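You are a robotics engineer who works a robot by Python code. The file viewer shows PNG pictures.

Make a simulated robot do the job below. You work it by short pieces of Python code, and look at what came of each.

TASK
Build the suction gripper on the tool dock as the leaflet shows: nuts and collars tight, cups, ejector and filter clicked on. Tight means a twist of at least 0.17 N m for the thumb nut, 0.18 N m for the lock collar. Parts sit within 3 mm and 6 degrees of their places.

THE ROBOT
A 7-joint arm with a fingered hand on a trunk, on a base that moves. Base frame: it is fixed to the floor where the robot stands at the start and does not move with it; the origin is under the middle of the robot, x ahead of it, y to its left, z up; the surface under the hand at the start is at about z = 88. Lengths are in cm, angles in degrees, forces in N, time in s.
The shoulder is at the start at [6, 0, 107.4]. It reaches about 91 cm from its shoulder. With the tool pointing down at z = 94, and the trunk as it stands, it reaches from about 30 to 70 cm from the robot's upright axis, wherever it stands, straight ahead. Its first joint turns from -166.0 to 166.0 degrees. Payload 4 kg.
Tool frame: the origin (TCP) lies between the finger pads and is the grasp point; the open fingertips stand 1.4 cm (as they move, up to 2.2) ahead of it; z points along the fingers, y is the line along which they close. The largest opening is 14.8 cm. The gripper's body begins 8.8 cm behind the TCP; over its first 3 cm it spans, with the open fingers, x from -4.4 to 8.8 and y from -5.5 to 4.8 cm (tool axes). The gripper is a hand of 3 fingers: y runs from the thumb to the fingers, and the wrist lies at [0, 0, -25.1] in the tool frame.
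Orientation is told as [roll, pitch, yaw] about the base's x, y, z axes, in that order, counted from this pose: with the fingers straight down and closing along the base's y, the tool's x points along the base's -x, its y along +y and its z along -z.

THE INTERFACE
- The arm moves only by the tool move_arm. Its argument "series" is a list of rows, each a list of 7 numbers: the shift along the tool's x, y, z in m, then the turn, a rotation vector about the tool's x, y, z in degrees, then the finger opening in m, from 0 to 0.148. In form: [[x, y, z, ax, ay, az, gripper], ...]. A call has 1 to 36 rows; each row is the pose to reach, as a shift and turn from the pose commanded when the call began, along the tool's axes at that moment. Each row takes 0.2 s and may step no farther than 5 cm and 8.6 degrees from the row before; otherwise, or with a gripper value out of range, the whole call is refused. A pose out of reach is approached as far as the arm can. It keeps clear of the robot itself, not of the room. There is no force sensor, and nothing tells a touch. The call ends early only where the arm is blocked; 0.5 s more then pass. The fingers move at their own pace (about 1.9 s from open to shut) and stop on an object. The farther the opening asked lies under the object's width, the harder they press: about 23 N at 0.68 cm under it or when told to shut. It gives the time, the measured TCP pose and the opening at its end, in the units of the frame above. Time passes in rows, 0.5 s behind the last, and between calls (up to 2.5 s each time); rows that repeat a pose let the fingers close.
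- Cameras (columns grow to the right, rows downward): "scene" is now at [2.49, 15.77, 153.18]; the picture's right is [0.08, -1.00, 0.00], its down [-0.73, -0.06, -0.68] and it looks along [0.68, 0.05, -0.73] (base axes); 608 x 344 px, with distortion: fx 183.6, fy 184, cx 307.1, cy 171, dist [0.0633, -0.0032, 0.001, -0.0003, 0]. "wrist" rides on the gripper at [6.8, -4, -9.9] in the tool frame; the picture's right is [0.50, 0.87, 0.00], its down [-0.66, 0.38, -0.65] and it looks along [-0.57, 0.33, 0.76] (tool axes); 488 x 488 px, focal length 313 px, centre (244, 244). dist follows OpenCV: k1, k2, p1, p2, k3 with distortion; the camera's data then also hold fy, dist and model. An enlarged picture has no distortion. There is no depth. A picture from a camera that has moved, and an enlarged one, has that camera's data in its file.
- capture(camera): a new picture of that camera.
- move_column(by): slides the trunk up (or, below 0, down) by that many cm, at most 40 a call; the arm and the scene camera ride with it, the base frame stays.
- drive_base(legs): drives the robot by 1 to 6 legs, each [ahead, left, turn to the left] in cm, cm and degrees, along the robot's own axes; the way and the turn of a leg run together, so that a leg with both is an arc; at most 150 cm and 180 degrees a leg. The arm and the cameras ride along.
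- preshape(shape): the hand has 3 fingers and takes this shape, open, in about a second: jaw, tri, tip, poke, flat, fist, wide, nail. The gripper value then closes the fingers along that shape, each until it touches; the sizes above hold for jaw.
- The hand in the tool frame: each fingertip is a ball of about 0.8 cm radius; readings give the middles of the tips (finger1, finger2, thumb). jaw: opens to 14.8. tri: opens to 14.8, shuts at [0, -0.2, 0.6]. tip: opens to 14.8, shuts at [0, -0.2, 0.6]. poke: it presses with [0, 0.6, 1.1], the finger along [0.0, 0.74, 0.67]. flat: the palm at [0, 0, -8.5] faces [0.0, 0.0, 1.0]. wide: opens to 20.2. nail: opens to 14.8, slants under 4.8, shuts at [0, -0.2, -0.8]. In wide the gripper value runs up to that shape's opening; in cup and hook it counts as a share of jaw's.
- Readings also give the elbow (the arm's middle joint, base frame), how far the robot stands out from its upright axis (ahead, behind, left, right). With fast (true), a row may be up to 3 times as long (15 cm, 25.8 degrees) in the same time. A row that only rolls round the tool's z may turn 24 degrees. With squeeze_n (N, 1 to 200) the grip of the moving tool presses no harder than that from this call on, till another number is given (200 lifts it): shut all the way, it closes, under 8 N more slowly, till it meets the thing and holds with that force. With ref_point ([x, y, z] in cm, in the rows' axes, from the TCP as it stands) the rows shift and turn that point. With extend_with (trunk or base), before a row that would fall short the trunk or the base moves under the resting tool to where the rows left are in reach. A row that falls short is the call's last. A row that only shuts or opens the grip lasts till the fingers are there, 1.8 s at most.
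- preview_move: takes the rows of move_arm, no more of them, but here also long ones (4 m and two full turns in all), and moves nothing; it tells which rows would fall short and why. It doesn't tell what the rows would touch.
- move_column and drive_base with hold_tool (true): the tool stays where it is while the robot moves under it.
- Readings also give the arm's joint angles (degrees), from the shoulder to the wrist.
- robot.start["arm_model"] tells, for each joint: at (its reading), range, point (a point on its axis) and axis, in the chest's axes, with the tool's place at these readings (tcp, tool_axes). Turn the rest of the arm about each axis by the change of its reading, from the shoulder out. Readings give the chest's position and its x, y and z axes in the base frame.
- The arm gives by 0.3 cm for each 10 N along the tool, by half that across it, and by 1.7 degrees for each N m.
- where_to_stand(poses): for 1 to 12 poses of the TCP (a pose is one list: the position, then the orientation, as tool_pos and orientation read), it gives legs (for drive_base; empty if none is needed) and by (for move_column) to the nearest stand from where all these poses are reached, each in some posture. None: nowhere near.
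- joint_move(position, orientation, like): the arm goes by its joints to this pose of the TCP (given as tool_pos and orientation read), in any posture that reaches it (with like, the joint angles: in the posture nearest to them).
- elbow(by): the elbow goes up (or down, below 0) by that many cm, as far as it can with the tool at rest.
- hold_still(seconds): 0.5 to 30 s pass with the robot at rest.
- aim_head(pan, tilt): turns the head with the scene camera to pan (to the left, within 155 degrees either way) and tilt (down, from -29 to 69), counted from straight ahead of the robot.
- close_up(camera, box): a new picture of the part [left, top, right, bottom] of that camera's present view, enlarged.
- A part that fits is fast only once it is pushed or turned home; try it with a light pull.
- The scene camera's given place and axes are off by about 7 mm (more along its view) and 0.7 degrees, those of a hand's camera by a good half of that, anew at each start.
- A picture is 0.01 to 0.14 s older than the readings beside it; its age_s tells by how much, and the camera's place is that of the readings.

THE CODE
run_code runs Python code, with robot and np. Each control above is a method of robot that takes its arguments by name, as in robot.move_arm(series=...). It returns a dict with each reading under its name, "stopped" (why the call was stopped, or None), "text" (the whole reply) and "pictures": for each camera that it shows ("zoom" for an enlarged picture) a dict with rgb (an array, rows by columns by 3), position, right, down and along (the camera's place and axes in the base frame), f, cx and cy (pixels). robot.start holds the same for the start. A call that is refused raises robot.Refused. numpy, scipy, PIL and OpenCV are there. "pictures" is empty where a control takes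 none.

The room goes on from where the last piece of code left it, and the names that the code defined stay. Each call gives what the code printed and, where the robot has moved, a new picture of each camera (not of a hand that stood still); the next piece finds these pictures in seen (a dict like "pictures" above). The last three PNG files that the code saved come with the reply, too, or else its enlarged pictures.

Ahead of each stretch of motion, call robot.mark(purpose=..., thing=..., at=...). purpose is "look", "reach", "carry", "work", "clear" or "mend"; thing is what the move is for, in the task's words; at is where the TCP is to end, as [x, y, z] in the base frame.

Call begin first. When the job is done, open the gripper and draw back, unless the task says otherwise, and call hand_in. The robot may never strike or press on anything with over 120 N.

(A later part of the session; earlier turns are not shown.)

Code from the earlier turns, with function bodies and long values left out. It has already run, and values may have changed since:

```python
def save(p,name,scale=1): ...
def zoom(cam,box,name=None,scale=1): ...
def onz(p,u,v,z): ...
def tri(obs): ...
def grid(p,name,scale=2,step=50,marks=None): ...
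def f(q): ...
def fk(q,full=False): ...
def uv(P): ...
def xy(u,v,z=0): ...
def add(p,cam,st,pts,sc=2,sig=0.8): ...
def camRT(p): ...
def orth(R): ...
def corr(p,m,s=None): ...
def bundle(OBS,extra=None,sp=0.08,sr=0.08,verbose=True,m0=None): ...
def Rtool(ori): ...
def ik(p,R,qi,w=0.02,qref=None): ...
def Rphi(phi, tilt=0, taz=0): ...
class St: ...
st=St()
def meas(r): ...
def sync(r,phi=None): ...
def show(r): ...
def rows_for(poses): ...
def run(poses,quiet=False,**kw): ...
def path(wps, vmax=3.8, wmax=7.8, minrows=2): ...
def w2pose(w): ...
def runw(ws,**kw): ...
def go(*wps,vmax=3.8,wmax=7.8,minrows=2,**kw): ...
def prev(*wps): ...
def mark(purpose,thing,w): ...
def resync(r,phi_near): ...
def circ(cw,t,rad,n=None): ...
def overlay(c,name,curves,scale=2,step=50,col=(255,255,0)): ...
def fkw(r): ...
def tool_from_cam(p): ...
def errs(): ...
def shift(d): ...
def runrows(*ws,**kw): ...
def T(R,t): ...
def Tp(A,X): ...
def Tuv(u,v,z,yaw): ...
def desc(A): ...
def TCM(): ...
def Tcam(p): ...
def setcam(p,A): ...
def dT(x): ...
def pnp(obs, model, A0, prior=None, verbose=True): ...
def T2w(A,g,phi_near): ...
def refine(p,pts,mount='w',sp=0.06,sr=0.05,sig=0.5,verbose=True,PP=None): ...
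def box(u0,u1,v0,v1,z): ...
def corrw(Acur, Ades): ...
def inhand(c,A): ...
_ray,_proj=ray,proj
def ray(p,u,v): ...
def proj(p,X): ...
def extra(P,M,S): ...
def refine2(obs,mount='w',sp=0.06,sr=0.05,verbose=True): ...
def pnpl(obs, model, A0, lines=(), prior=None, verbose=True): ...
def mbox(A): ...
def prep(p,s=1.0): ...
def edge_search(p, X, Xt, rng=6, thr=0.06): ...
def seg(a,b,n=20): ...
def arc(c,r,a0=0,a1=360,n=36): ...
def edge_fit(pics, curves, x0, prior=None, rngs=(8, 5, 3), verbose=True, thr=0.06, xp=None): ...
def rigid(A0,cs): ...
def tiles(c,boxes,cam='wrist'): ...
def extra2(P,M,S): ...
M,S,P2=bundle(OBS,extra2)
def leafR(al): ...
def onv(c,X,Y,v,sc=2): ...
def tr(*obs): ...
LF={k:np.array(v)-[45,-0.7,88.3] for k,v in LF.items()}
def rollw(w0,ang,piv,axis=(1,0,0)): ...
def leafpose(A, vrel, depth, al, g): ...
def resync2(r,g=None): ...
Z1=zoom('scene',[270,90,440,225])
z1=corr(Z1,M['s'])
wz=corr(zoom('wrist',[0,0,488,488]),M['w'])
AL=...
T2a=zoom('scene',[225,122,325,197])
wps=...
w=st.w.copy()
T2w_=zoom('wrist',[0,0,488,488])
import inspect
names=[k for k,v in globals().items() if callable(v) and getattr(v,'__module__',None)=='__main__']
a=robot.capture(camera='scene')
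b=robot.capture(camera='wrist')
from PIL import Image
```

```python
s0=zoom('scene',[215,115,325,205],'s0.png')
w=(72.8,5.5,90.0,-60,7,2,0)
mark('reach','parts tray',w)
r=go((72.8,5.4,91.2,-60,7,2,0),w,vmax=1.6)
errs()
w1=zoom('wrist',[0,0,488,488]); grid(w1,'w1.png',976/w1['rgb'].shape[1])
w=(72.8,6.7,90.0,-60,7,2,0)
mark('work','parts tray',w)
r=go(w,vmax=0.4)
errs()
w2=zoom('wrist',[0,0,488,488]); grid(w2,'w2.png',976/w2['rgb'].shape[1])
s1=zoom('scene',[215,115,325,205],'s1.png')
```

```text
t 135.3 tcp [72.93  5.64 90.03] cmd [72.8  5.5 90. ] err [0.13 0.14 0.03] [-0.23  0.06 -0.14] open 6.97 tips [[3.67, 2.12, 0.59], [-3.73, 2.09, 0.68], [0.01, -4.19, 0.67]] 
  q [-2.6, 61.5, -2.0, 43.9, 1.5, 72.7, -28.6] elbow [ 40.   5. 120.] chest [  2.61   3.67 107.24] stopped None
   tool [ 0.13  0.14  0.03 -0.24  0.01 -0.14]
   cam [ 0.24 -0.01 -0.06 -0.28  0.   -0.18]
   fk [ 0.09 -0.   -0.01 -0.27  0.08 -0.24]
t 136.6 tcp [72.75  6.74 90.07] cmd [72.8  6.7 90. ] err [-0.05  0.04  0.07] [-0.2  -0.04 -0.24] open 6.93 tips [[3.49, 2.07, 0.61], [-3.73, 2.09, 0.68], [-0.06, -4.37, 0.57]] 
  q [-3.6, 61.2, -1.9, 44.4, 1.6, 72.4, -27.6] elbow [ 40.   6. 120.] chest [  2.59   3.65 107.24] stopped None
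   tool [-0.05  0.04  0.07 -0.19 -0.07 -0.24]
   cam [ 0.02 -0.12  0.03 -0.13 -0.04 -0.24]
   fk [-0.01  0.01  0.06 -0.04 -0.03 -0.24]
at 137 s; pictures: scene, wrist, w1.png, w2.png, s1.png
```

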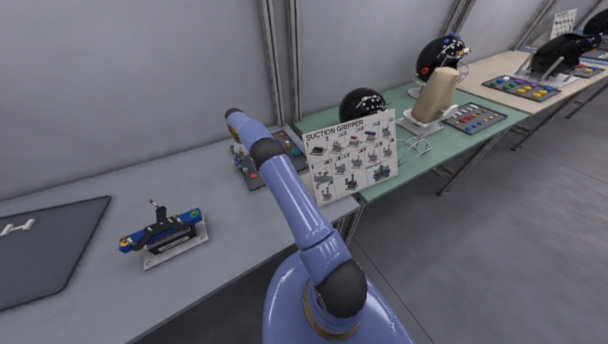

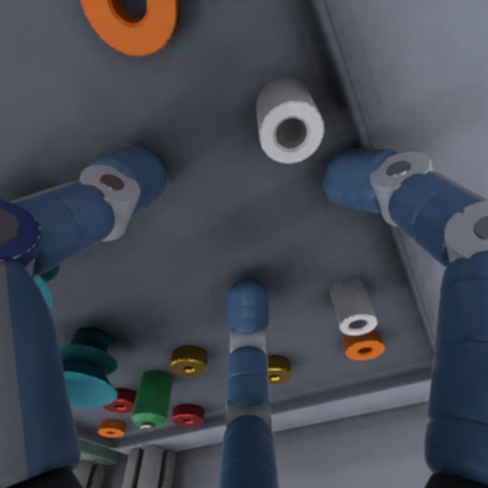

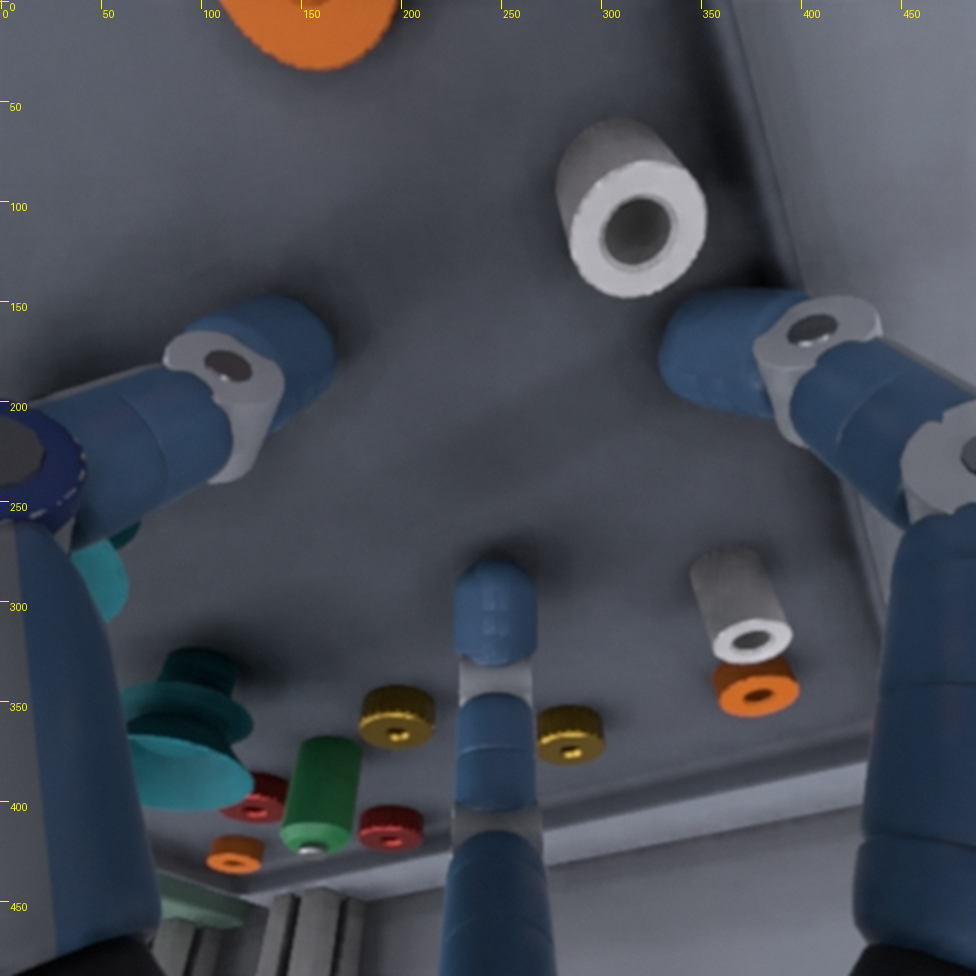

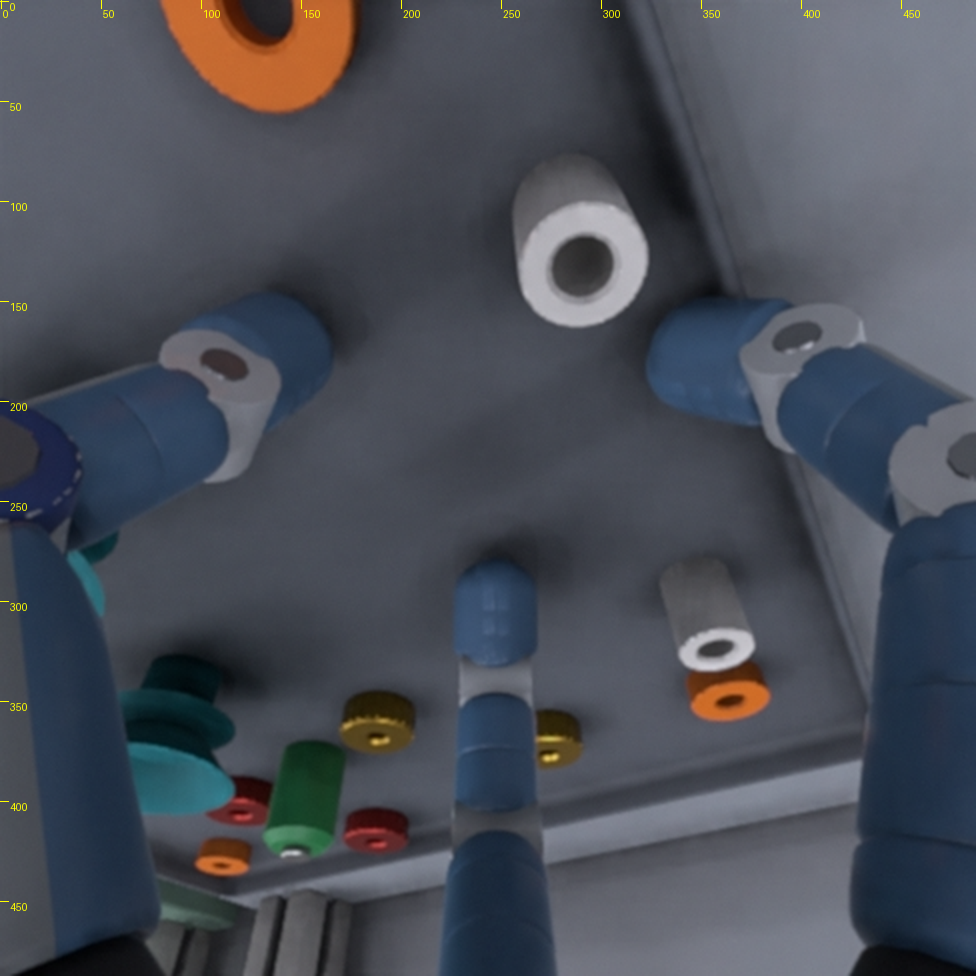

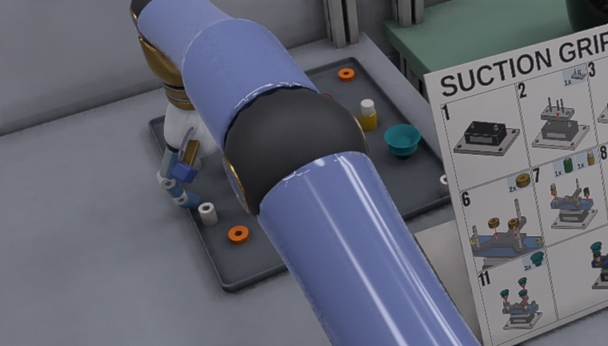

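```python
c1=corr(w1,M['w']); c2=corr(w2,M['w'])
pts={'slv2':((637,230),(582,264),90.8),'slv1':((751,639),(716,648),90.8),'ring1':((757,695),(729,701),89.45),'nut2':((397,735),(378,738),89.55),'ring3':((235,862),(222,864),89.45),'ej':((313,850),(294,853),91.95)}
for n,(a,b,z) in pts.items():
    A=uv(onz(c1,a[0]/2-.5,a[1]/2-.5,z)); B=uv(onz(c2,b[0]/2-.5,b[1]/2-.5,z)); print(n,A.round(2),B.round(2),(B-A).round(2))
d=np.abs(s0['rgb'].astype(float)-s1['rgb'].astype(float)).mean(2)
Image.fromarray(np.clip(d*5,0,255).astype(np.uint8)).resize((1216,692)).save('d.png')
```

```text
slv2 [69.79  9.45 90.8 ] [69.67  9.71 90.8 ] [-0.12  0.26  0.  ]
slv1 [80.12  8.29 90.8 ] [80.    8.53 90.8 ] [-0.11  0.24  0.  ]
ring1 [85.49  7.51 89.45] [85.39  7.72 89.45] [-0.1   0.21  0.  ]
nut2 [81.73 -3.28 89.55] [81.46 -2.95 89.55] [-0.27  0.33  0.  ]
ring3 [ 88.21 -17.26  89.45] [ 87.93 -17.    89.45] [-0.28  0.26  0.  ]
ej [83.03 -7.37 91.95] [82.81 -7.17 91.95] [-0.22  0.2   0.  ]
at 137 s; pictures: d.png
```

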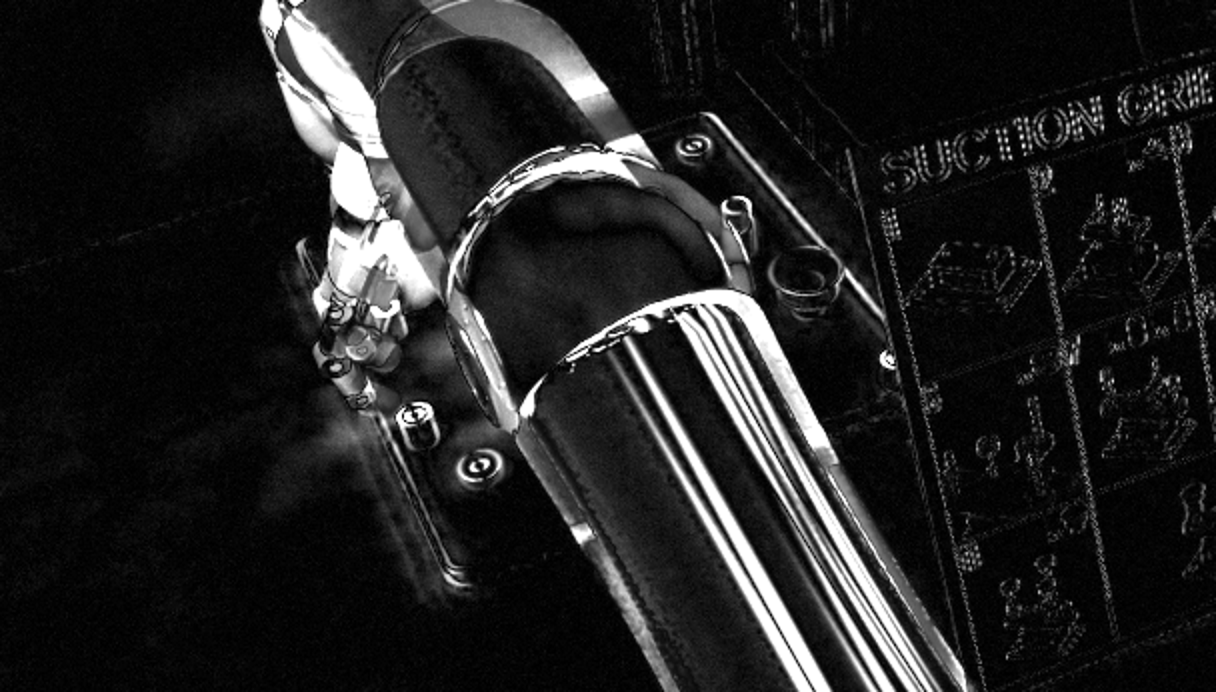

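```python
mark('work','parts tray',(72.8,20.3,90.0))
r=robot.drive_base(legs=[[0,13.6,0]])
print(r['text'])
resync2(r,7); show(r); print(st.w)
w3=zoom('wrist',[0,0,488,488]); grid(w3,'w3.png',976/w3['rgb'].shape[1])
s2=zoom('scene',[215,105,375,225]); grid(s2,'s2.png',2)
```

```text
time: 138.6
tool_pos: [75.19, 7.24, 90.16]
orientation: [1.6, -1.2, -70.2]
opening: 6.86
shape: jaw
fingertips: [[3.81, 2.17, 0.59], [-3.73, 2.09, 0.68], [0.01, -4.11, 0.6]]
joint angles: [-3.7, 61.3, -1.9, 44.2, 1.5, 72.5, -27.5]
elbow: [42.56, 11.84, 120.29]
trunk travel left (down, up): [-50.8, 8.2]
robot x, y, heading: [5.41, 16.3, -10.0]
stands out: [77.1, 33.2, 30.7, 27.5]
chest position: [5.55, 16.5, 107.27]
chest axes: [[0.9845, -0.1755, -0.0001], [0.1755, 0.9845, -0.0001], [0.0001, 0.0001, 1.0]]
head pan, tilt: [-30.0, 46.9]
t 138.6 tcp [72.77 20.25 90.16] cmd [72.77 20.25 90.16] err [0. 0. 0.] [0. 0. 0.] open 6.86 tips [[3.81, 2.17, 0.59], [-3.73, 2.09, 0.68], [0.01, -4.11, 0.6]] 
  q [-3.7, 61.3, -1.9, 44.2, 1.5, 72.5, -27.5] elbow [ 40.  19. 120.] chest [  2.59  17.22 107.27] stopped None
[ 72.77283828  20.25012859  90.16       -60.13324314   7.
   1.9849537   -0.24409927]
at 139 s; pictures: scene, wrist, w3.png, s2.png
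```

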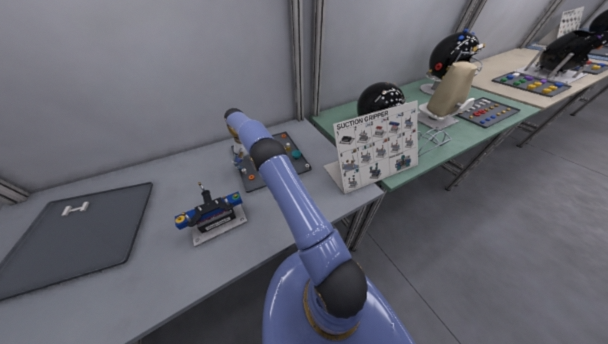

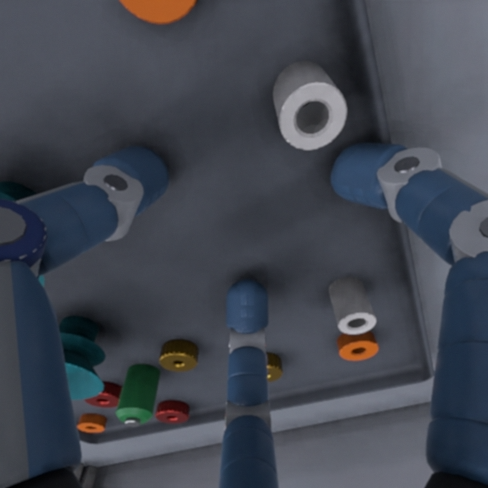

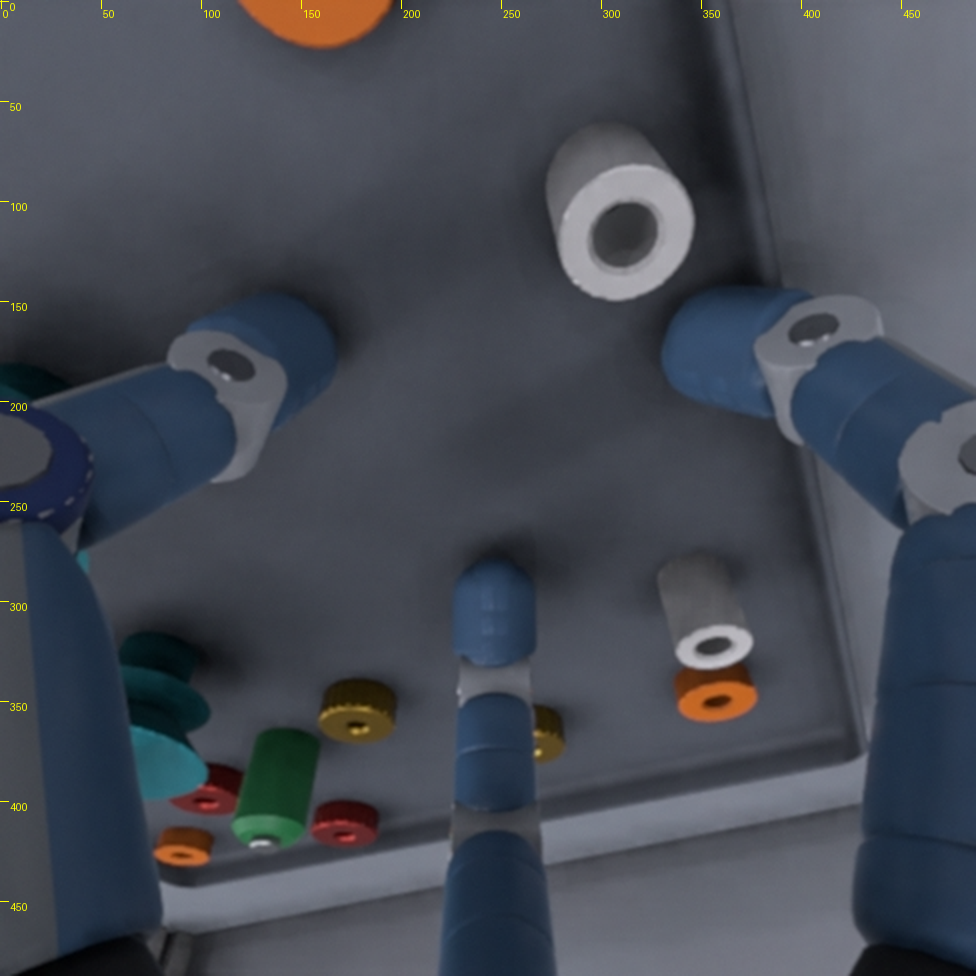

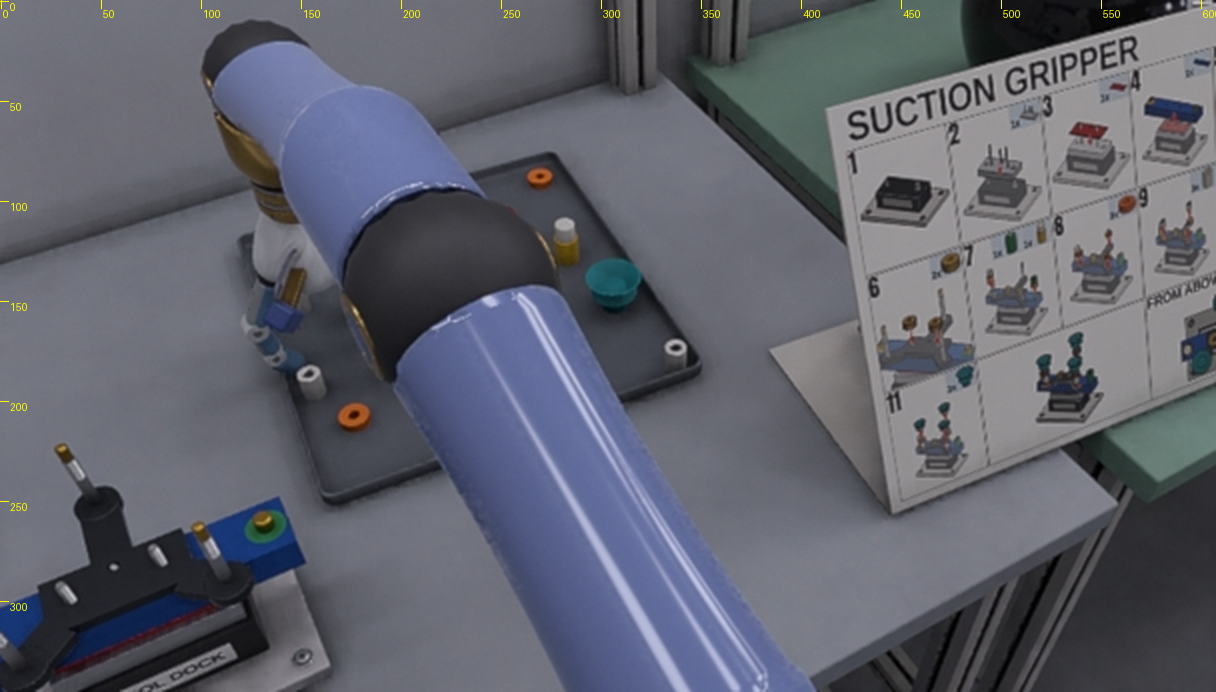

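```python
cs=corr(s2,M['s']); c3=corr(w3,M['w'])
def oz(c,X,Y,z,s=2): return uv(onz(c,X/s-.5,Y/s-.5,z)).round(2)
for n,(X,Y,z) in {'FL':(325,499,89.4),'FR':(702,368,89.4),'BR':(553,152,89.4),'BL':(236,238,89.4),'ring2':(353,414,89.45),'ring3':(539,177,89.45),'slv2':(310,375,90.8),'slv3':(676,349,90.8),'cup3':(613,277,92.06),'filter':(565,223,92.83),'leafBL':(892,513,88.4),'leafFBL':(769,350,88.4),'nG':(264,519,98.7),'stemB':(62,450,103.9),'stemC':(198,527,103.9)}.items(): print(n,oz(cs,X,Y,z))
for n,(X,Y,z) in {'slv2':(624,234,90.8),'slv1':(714,645,90.8),'ring1':(716,701,89.45),'nut2':(358,727,89.55),'ring3':(182,853,89.45),'ej':(262,843,91.95),'col2':(344,835,89.47),'col3':(206,801,89.47)}.items(): print(n,oz(c3,X,Y,z))
```

```text
FL [57.86 26.77 89.4 ]
FR [55.45 -4.46 89.4 ]
BR [89.39 -7.04 89.4 ]
BL [91.65 24.68 89.4 ]
ring2 [64.91 22.27 89.45]
ring3 [86.15 -3.95 89.45]
slv2 [69.39 24.05 90.8 ]
slv3 [57.25 -3.   90.8 ]
cup3 [66.48 -2.05 92.06]
filter [74.33 -1.33 92.83]
leafBL [36.31 -9.55 88.4 ]
leafFBL [ 55.23 -11.06  88.4 ]
nG [50.35 30.77 98.7 ]
stemB [ 56.93  39.6  103.9 ]
stemC [ 47.21  33.9  103.9 ]
slv2 [69.5  24.07 90.8 ]
slv1 [79.68 22.25 90.8 ]
ring1 [84.96 21.11 89.45]
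nut2 [80.36 10.76 89.55]
ring3 [85.72 -3.46 89.45]
ej [81.35  6.48 91.95]
col2 [87.77  4.13 89.47]
col3 [82.13  1.94 89.47]
at 139 s; pictures: none, as the robot has not moved
```

```python
TC=TCM()
def toolray(X,Y,p=w3,s=2):
    d=np.array([(X/s-p['cx'])/p['f'],(Y/s-p['cy'])/p['f'],1.]); return TC[:3,3],TC[:3,:3]@d
def onplane(X,Y,fd,h):
    # fd: finger direction (tool xy); h: offset toward the camera
    o,d=toolray(X,Y); e=np.r_[fd,0]; n=np.array([-fd[1],fd[0],0]); 
    if n@o<0: n=-n
    Pp=o+d*(h-o@n)/(d@n); return np.round([Pp@e,Pp[2]],2)
f1=np.array([np.cos(np.radians(30)),np.sin(np.radians(30))]); th=np.array([0,-1.])
print(w3['f'],w3['cx'],w3['cy'])
print('f1 DIP',onplane(813,328,f1,.86),'PIP',onplane(990,450,f1,.95),'tip',onplane(722,345,f1,0))
print('th DIP',onplane(231,365,th,.86),'PIP',onplane(0,450,th,.95),'tip',onplane(280,352,th,0))
print(st.r['fingertips'])
print([k for k in robot.start.keys()])
```

```text
312.6 244.0 244.0
f1 DIP [ 5.58 -1.33] PIP [ 6.05 -4.58] tip [4.56 0.55]
th DIP [ 4.86 -1.73] PIP [ 6.19 -4.68] tip [4.45 0.4 ]
[[3.81, 2.17, 0.59], [-3.73, 2.09, 0.68], [0.01, -4.11, 0.6]]
['stopped', 'text', 'time', 'tool_pos', 'orientation', 'opening', 'shape', 'fingertips', 'joint angles', 'elbow', 'trunk travel left (down, up)', 'robot x, y, heading', 'stands out', 'chest position', 'chest axes', 'head pan, tilt', 'pictures', 'arm_model']
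at 139 s; pictures: none, as the robot has not moved
```

```python
w=(59.5,10.4,90.1,-33,3.5)
mark('reach','parts tray',w)
r=go((72.6,19.9,92.5,-60,7,2,0),(69,18,95.2,-53,5,1,0),(61,11.8,95,-36,3.5),(59.5,10.4,92.6,-33,3.5),w,vmax=3.2)
w4=zoom('wrist',[0,0,488,488]); grid(w4,'w4.png',2)
s3=zoom('scene',[215,115,345,215]); grid(s3,'s3.png',2)
```

```text
t 141.2 tcp [59.61 10.51 90.07] cmd [59.5 10.4 90.1] err [ 0.11  0.11 -0.03] [ 0.28  0.15 -0.05] open 3.52 tips [[2.21, 1.29, 0.67], [-2.21, 1.21, 0.63], [-0.07, -2.53, 0.6]] 
  q [9.9, 37.8, 3.5, 89.4, -2.4, 53.2, -62.7] elbow [ 32.  13. 132.] chest [  2.59  17.2  107.27] stopped None
at 141 s; pictures: scene, wrist, w4.png, s3.png
```

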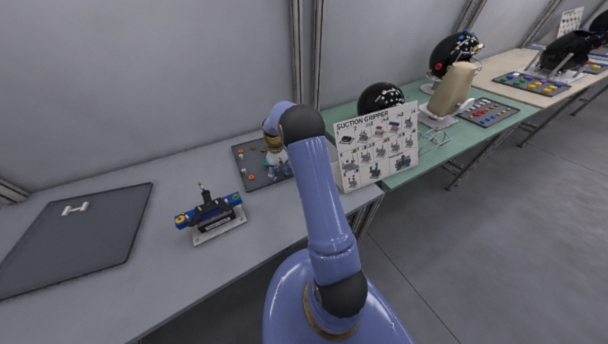

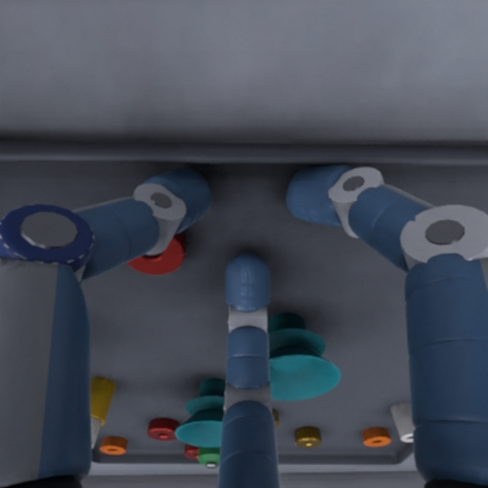

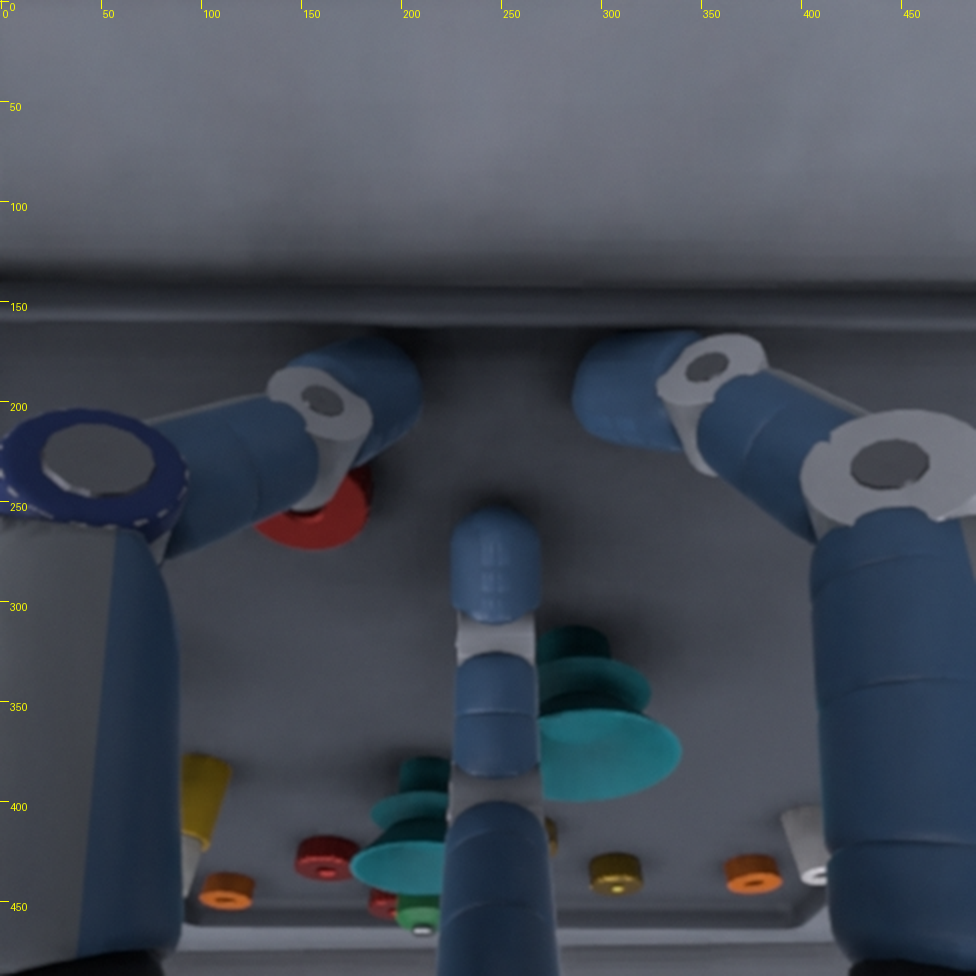

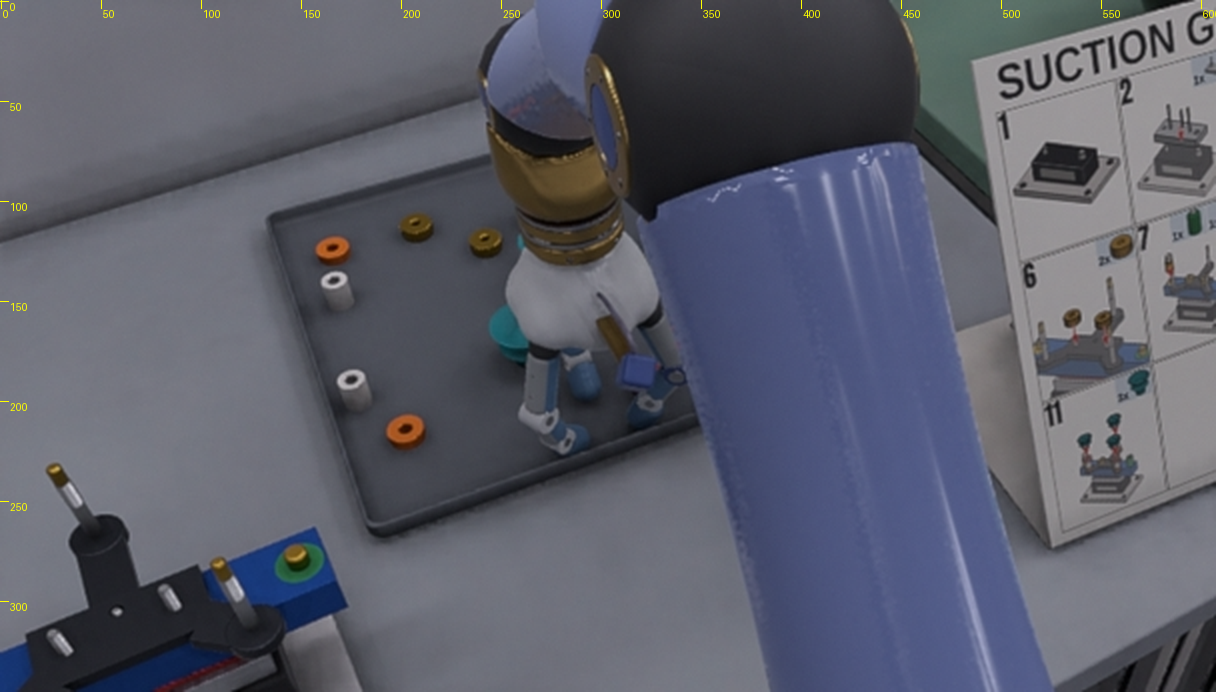

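```python
w=(38.6,9.0,90.1,-30,3.5)
mark('work','parts tray',w)
us=59.5-np.cumsum([.35,.45,.6,.9,1.3,1.7,2,2,2,2,2,1.9,1.6,1.1,.65,.35])
ws=[]
for u in us:
    f=(59.5-u)/(59.5-us[-1]); ws.append((u,10.4-1.4*f,90.08,-33+3*min(1,f*1.5),3.5))
r=runw(ws)
w5=zoom('wrist',[0,0,488,488]); grid(w5,'w5.png',2)
s4=zoom('scene',[195,125,365,255]); grid(s4,'s4.png',2)
```

```text
t 144.7 tcp [38.63  9.02 90.  ] cmd [38.6   9.   90.08] err [ 0.03  0.02 -0.08] [ 0.23 -0.19 -0.05] open 3.56 tips [[2.28, 1.29, 0.58], [-2.21, 1.21, 0.63], [-0.07, -2.53, 0.6]] 
  q [19.0, 10.6, 4.1, 135.0, -0.8, 34.4, -74.3] elbow [ 18.  14. 140.] chest [  2.6   17.19 107.27] stopped None
at 145 s; pictures: scene, wrist, w5.png, s4.png
```

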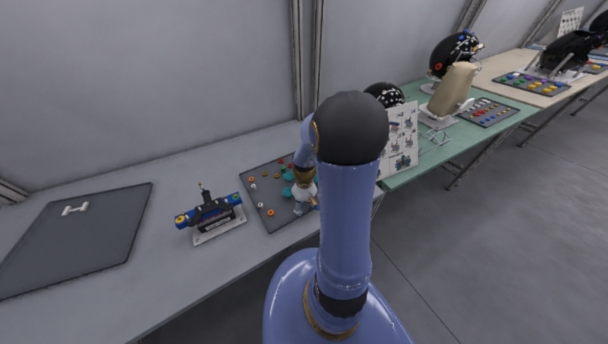

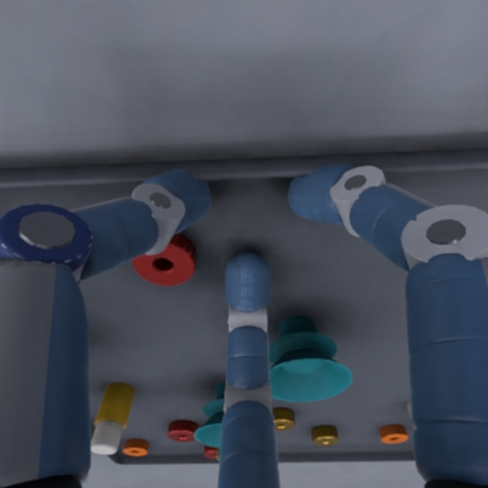

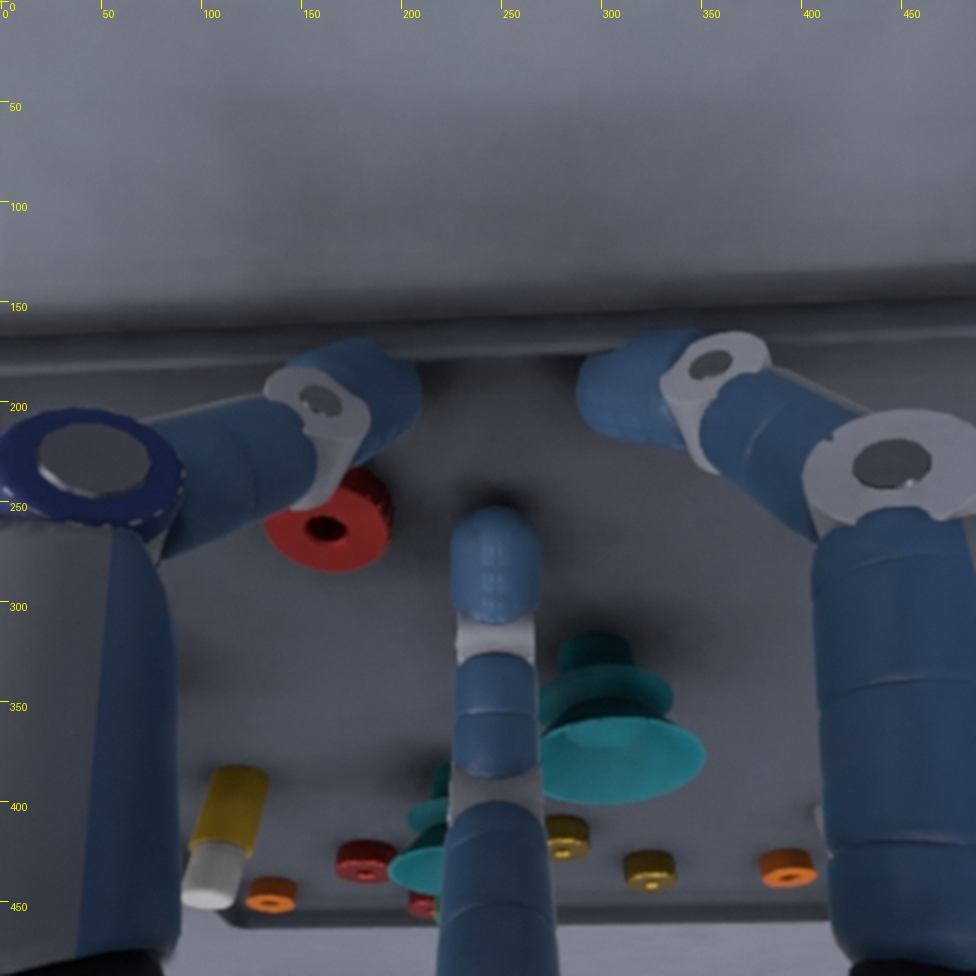

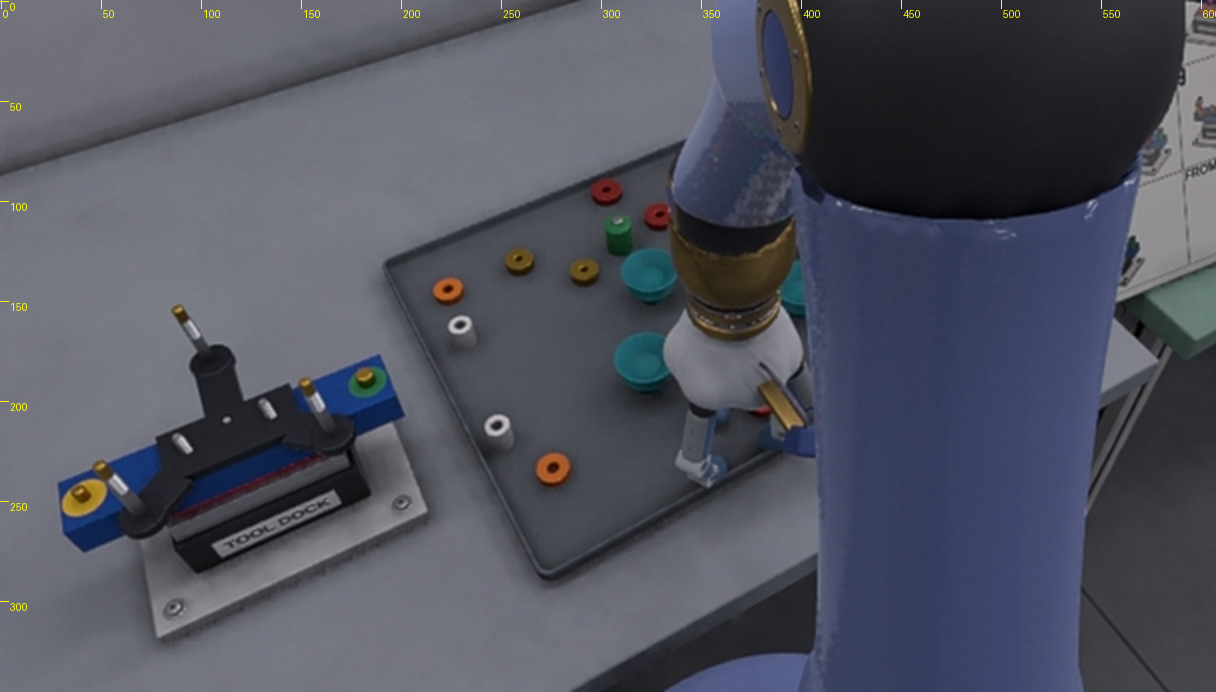

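```python
cs=corr(s4,M['s']); print(uv(cs['position']))
PARTS={}
for n,(X,Y,z) in {'FL':(545,574,89.4),'BL':(385,264,89.4),'ring2':(553,466,89.45),'ring1':(448,289,89.45),'slv2':(497,425,90.8),'slv1':(460,325,90.8),'nut1':(519,258,89.55),'nut2':(584,269,89.55),'ej':(618,221,91.95),'col2':(606,189,89.47),'col3':(659,214,89.47),'cup2':(649,271,92.06),'cup1':(645,358,92.06),'nG':(365,374,98.7),'nY':(81,491,98.7),'stemB':(179,310,103.9),'stemC':(306,383,103.9),'stemA':(100,466,103.9)}.items(): PARTS[n]=oz(cs,X,Y,z); print(n,PARTS[n])
c5=corr(w5,M['w'])
for n,(X,Y,z) in {'col1':(325,528,89.47),'nut1':(652,884,89.55),'nut2':(561,850,89.55),'ring1':(790,876,89.45),'ring3':(269,902,89.45),'col3':(366,871,89.47),'filter':(206,895,92.83)}.items(): print('w',n,oz(c5,X,Y,z))
def zoomat(cam,c,X,half,name=None,scale=2,aspect=None):
    # enlarged picture round a base-frame point; c: the full picture of that camera
    pc=proj(c,X)
    p=zoom(cam,[pc[0]-half*(608/344 if cam=='scene' else 1),pc[1]-half,pc[0]+half*(608/344 if cam=='scene' else 1),pc[1]+half])
    if name: grid(p,name,scale)
    return p
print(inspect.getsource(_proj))
full=robot.capture(camera='scene')['pictures']['scene']
z1=zoomat('scene',full,xy(51,39.7,100),28,'z1.png')
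```

```text
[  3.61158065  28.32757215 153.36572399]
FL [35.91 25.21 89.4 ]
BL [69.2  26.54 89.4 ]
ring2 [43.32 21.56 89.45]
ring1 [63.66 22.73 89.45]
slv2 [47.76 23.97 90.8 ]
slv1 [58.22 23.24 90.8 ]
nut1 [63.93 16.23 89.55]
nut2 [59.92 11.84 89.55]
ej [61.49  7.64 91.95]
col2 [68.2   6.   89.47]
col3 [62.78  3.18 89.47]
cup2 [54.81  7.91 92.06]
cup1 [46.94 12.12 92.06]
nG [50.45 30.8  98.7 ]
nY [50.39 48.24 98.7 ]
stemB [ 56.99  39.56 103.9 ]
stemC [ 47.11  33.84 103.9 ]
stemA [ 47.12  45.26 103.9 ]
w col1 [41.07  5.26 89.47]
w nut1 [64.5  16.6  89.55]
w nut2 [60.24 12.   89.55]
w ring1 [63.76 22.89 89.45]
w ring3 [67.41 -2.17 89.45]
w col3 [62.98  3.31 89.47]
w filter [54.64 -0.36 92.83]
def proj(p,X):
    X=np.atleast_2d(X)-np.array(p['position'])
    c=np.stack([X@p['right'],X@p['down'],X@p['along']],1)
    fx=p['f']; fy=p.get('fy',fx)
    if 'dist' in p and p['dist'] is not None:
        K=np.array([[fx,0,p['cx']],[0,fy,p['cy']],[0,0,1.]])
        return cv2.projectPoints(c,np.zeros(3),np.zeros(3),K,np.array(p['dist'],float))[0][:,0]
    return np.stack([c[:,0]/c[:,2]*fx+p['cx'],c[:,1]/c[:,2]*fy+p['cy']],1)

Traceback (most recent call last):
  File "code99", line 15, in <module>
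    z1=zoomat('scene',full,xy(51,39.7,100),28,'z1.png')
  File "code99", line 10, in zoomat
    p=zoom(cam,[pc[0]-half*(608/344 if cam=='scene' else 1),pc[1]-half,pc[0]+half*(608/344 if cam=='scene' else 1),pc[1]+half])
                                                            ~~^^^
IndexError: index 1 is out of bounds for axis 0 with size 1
at 145 s; pictures: none, as the robot has not moved
```

```python
def zoomat(cam,X,half,name=None,scale=2,c=None):
    if c is None: c=robot.capture(camera=cam)['pictures'][cam]
    pc=np.ravel(proj(corr(c,M[cam[0]]),X)); a=608/344 if cam=='scene' else 1
    p=zoom(cam,[float(x) for x in (pc[0]-half*a,pc[1]-half,pc[0]+half*a,pc[1]+half)])
    if name: grid(p,name,scale)
    return p
z1=zoomat('scene',xy(51,39.7,99),28,'z1.png')
z2=zoomat('scene',xy(62,13,89.5),28,'z2.png')
print(uv(corr(z1,M['s'])['position']), z1['f'])
```

```text
[  3.61158065  28.32757215 153.36572399] 1144.9
at 145 s; pictures: z1.png, z2.png
```

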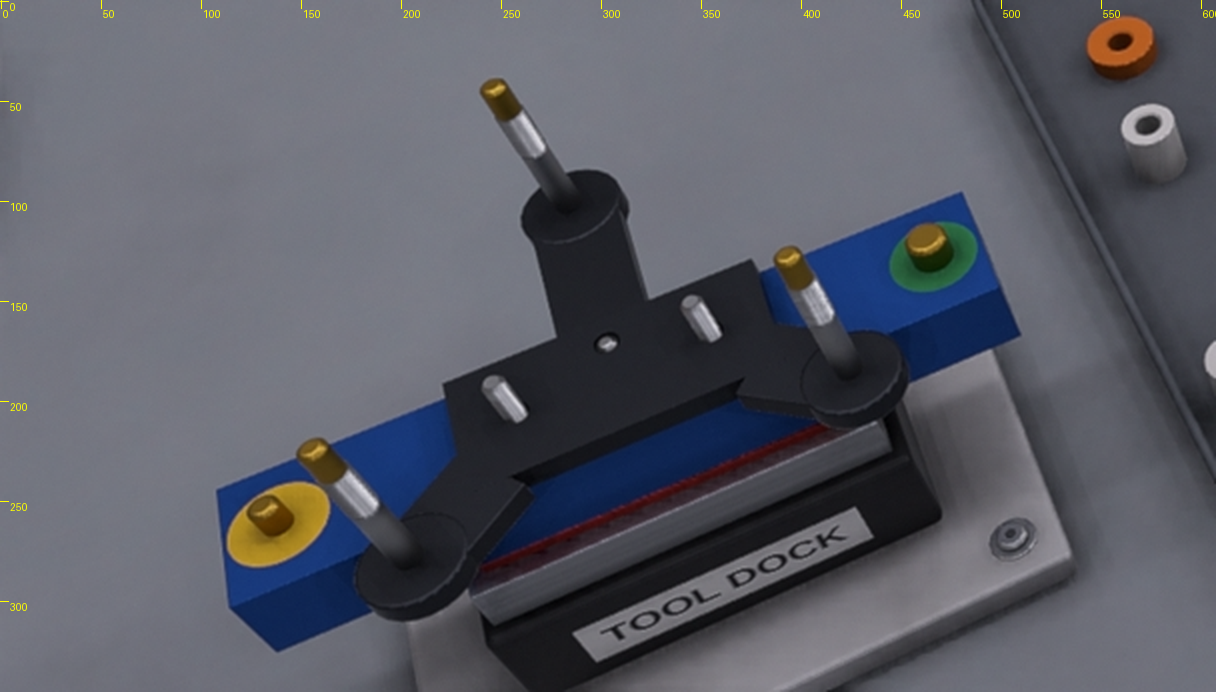

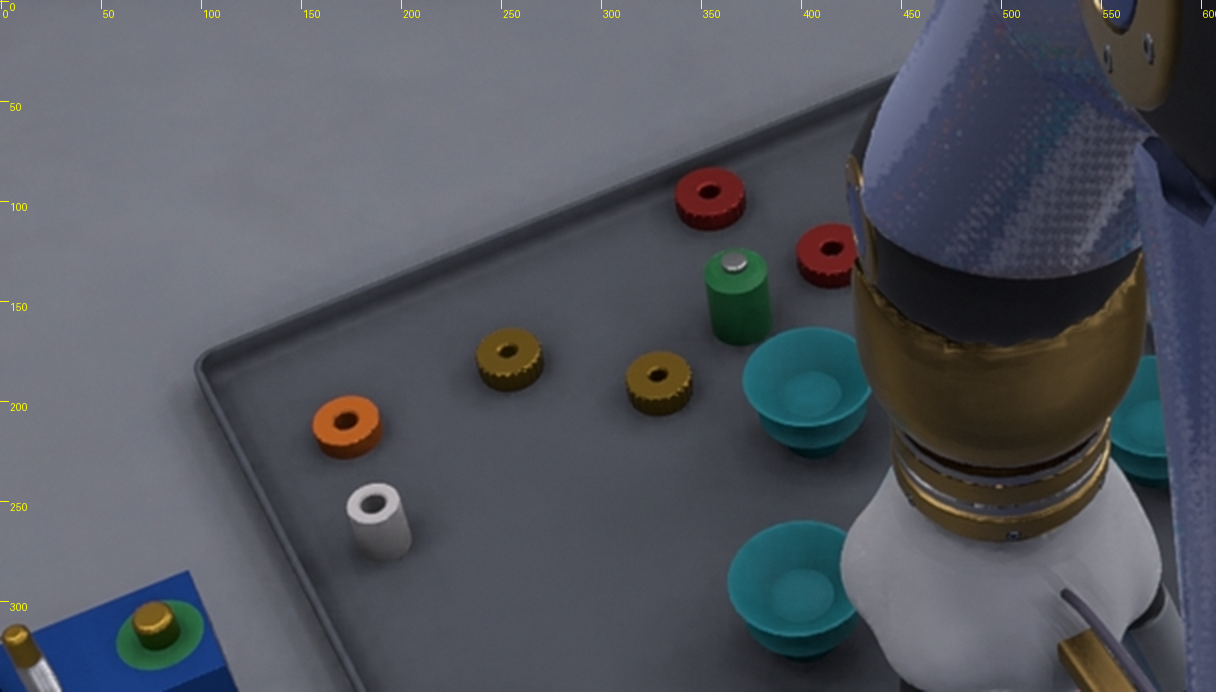

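```python
w=(64.05,16.3,92.2,40,3.6)
mark('reach','thumb nut',(64.05,16.3,90))
r=go((39.0,9.1,92.6,-28,3.5),(42,10.5,95.4,-20,3.6),(58,15.5,95.4,27,3.6),w,vmax=3.8)
w6=zoom('wrist',[0,0,488,488]); 
w6z=zoomat('wrist',xy(64.05,16.3,89.55),81,'w6z.png',c=w6)
grid(w6,'w6.png',2)
```

```text
t 147.3 tcp [64.35 16.26 92.12] cmd [64.05 16.3  92.2 ] err [ 0.3  -0.04 -0.08] [ 0.21  0.24 -0.05] open 3.58 tips [[2.27, 1.27, 0.59], [-2.21, 1.21, 0.63], [-0.01, -2.61, 0.61]] 
  q [11.8, 44.0, 18.0, 75.7, -13.8, 62.7, -122.2] elbow [ 34.  13. 129.] chest [  2.6   17.2  107.27] stopped None
at 147 s; pictures: scene, wrist, w6z.png, w6.png
```

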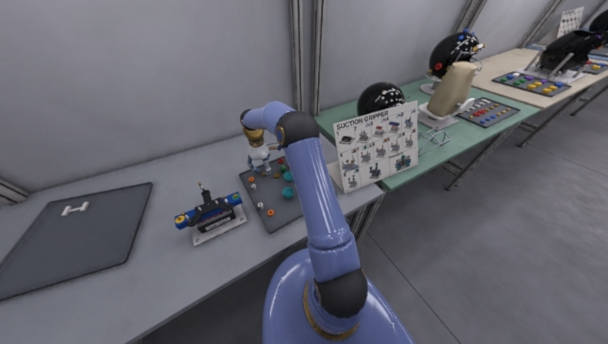

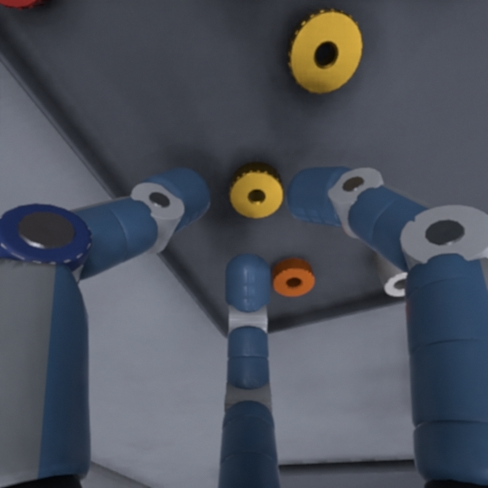

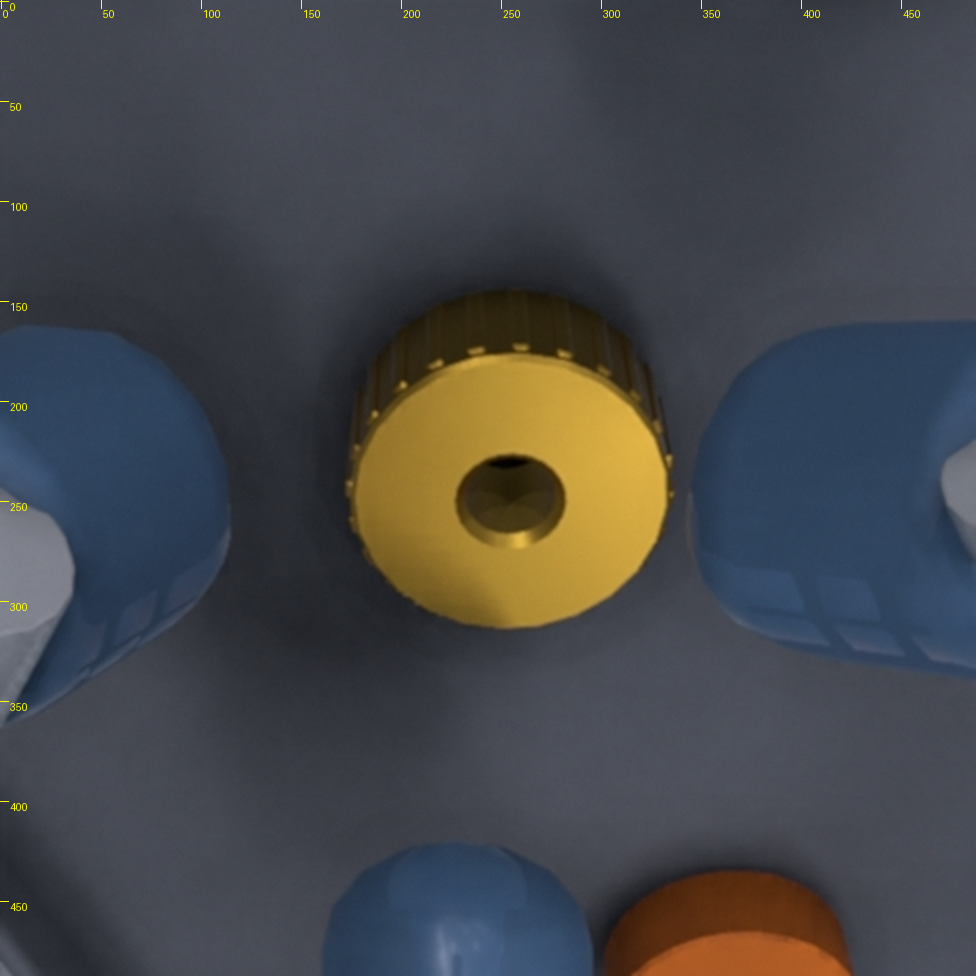

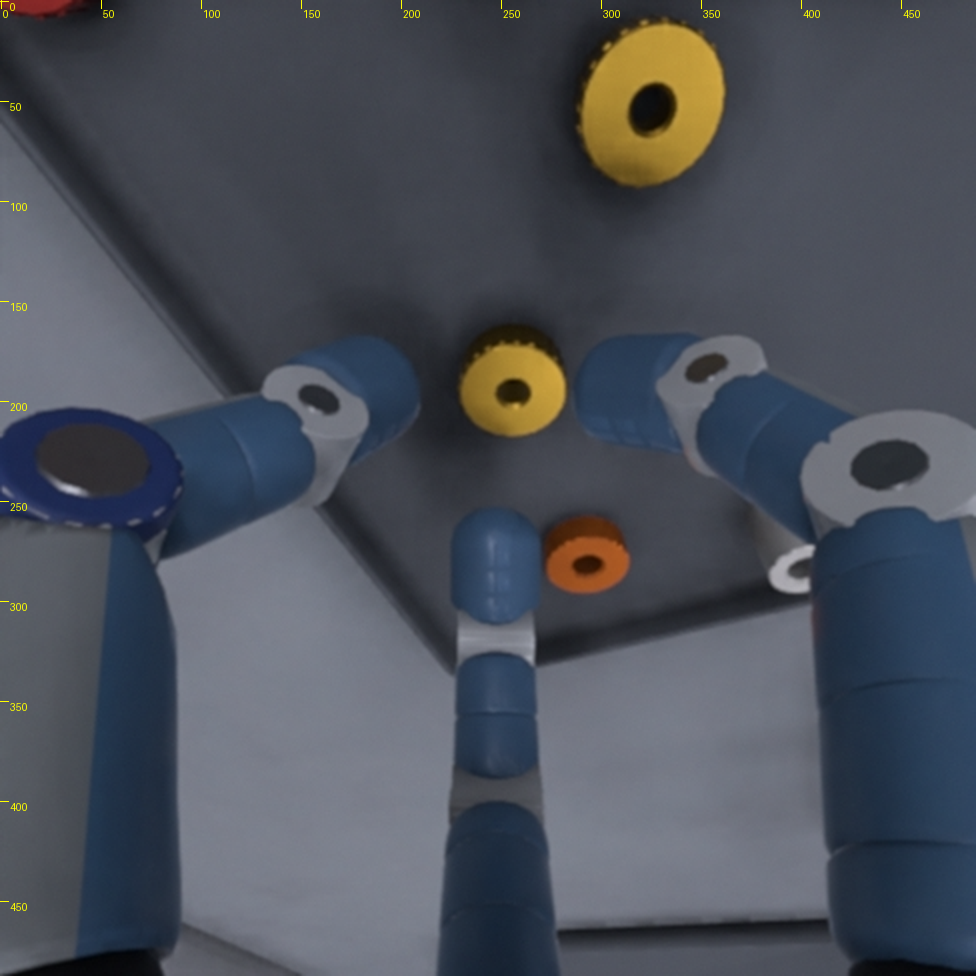

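```python
c6=corr(w6z,M['w'])
print(oz(c6,511,499,89.55), oz(c6,355,495,89.55),oz(c6,668,492,89.55),oz(c6,511,628,89.55),oz(c6,511,358,89.55))
print('hole',oz(c6,456,500,89.55),oz(c6,566,500,89.55))
print(tr((c6,511,499,2),(corr(z2,M['s']),507,350,2)))
c6f=corr(w6,M['w']); print(tr((c6f,652,109,2),(corr(z2,M['s']),658,374,2)), tr((c6f,587,564,2),(corr(z2,M['s']),345,420,2)))
e=errs()
```

```text
[63.93 16.42 89.55] [65.02 15.98 89.55] [62.81 16.76 89.55] [64.31 17.54 89.55] [63.56 15.31 89.55]
hole [64.32 16.28 89.55] [63.55 16.57 89.55]
(array([63.89, 16.32, 89.67]), array([0.03, 0.03]))
(array([59.96, 11.89, 89.62]), array([0.06, 0.06])) (array([63.81, 22.72, 89.39]), array([0.01, 0.01]))
   tool [ 0.3  -0.04 -0.08  0.17  0.27 -0.05]
   cam [ 0.24 -0.01 -0.06  0.24  0.27 -0.02]
   fk [ 0.14  0.01 -0.01  0.14  0.28 -0.02]
at 147 s; pictures: none, as the robot has not moved
```

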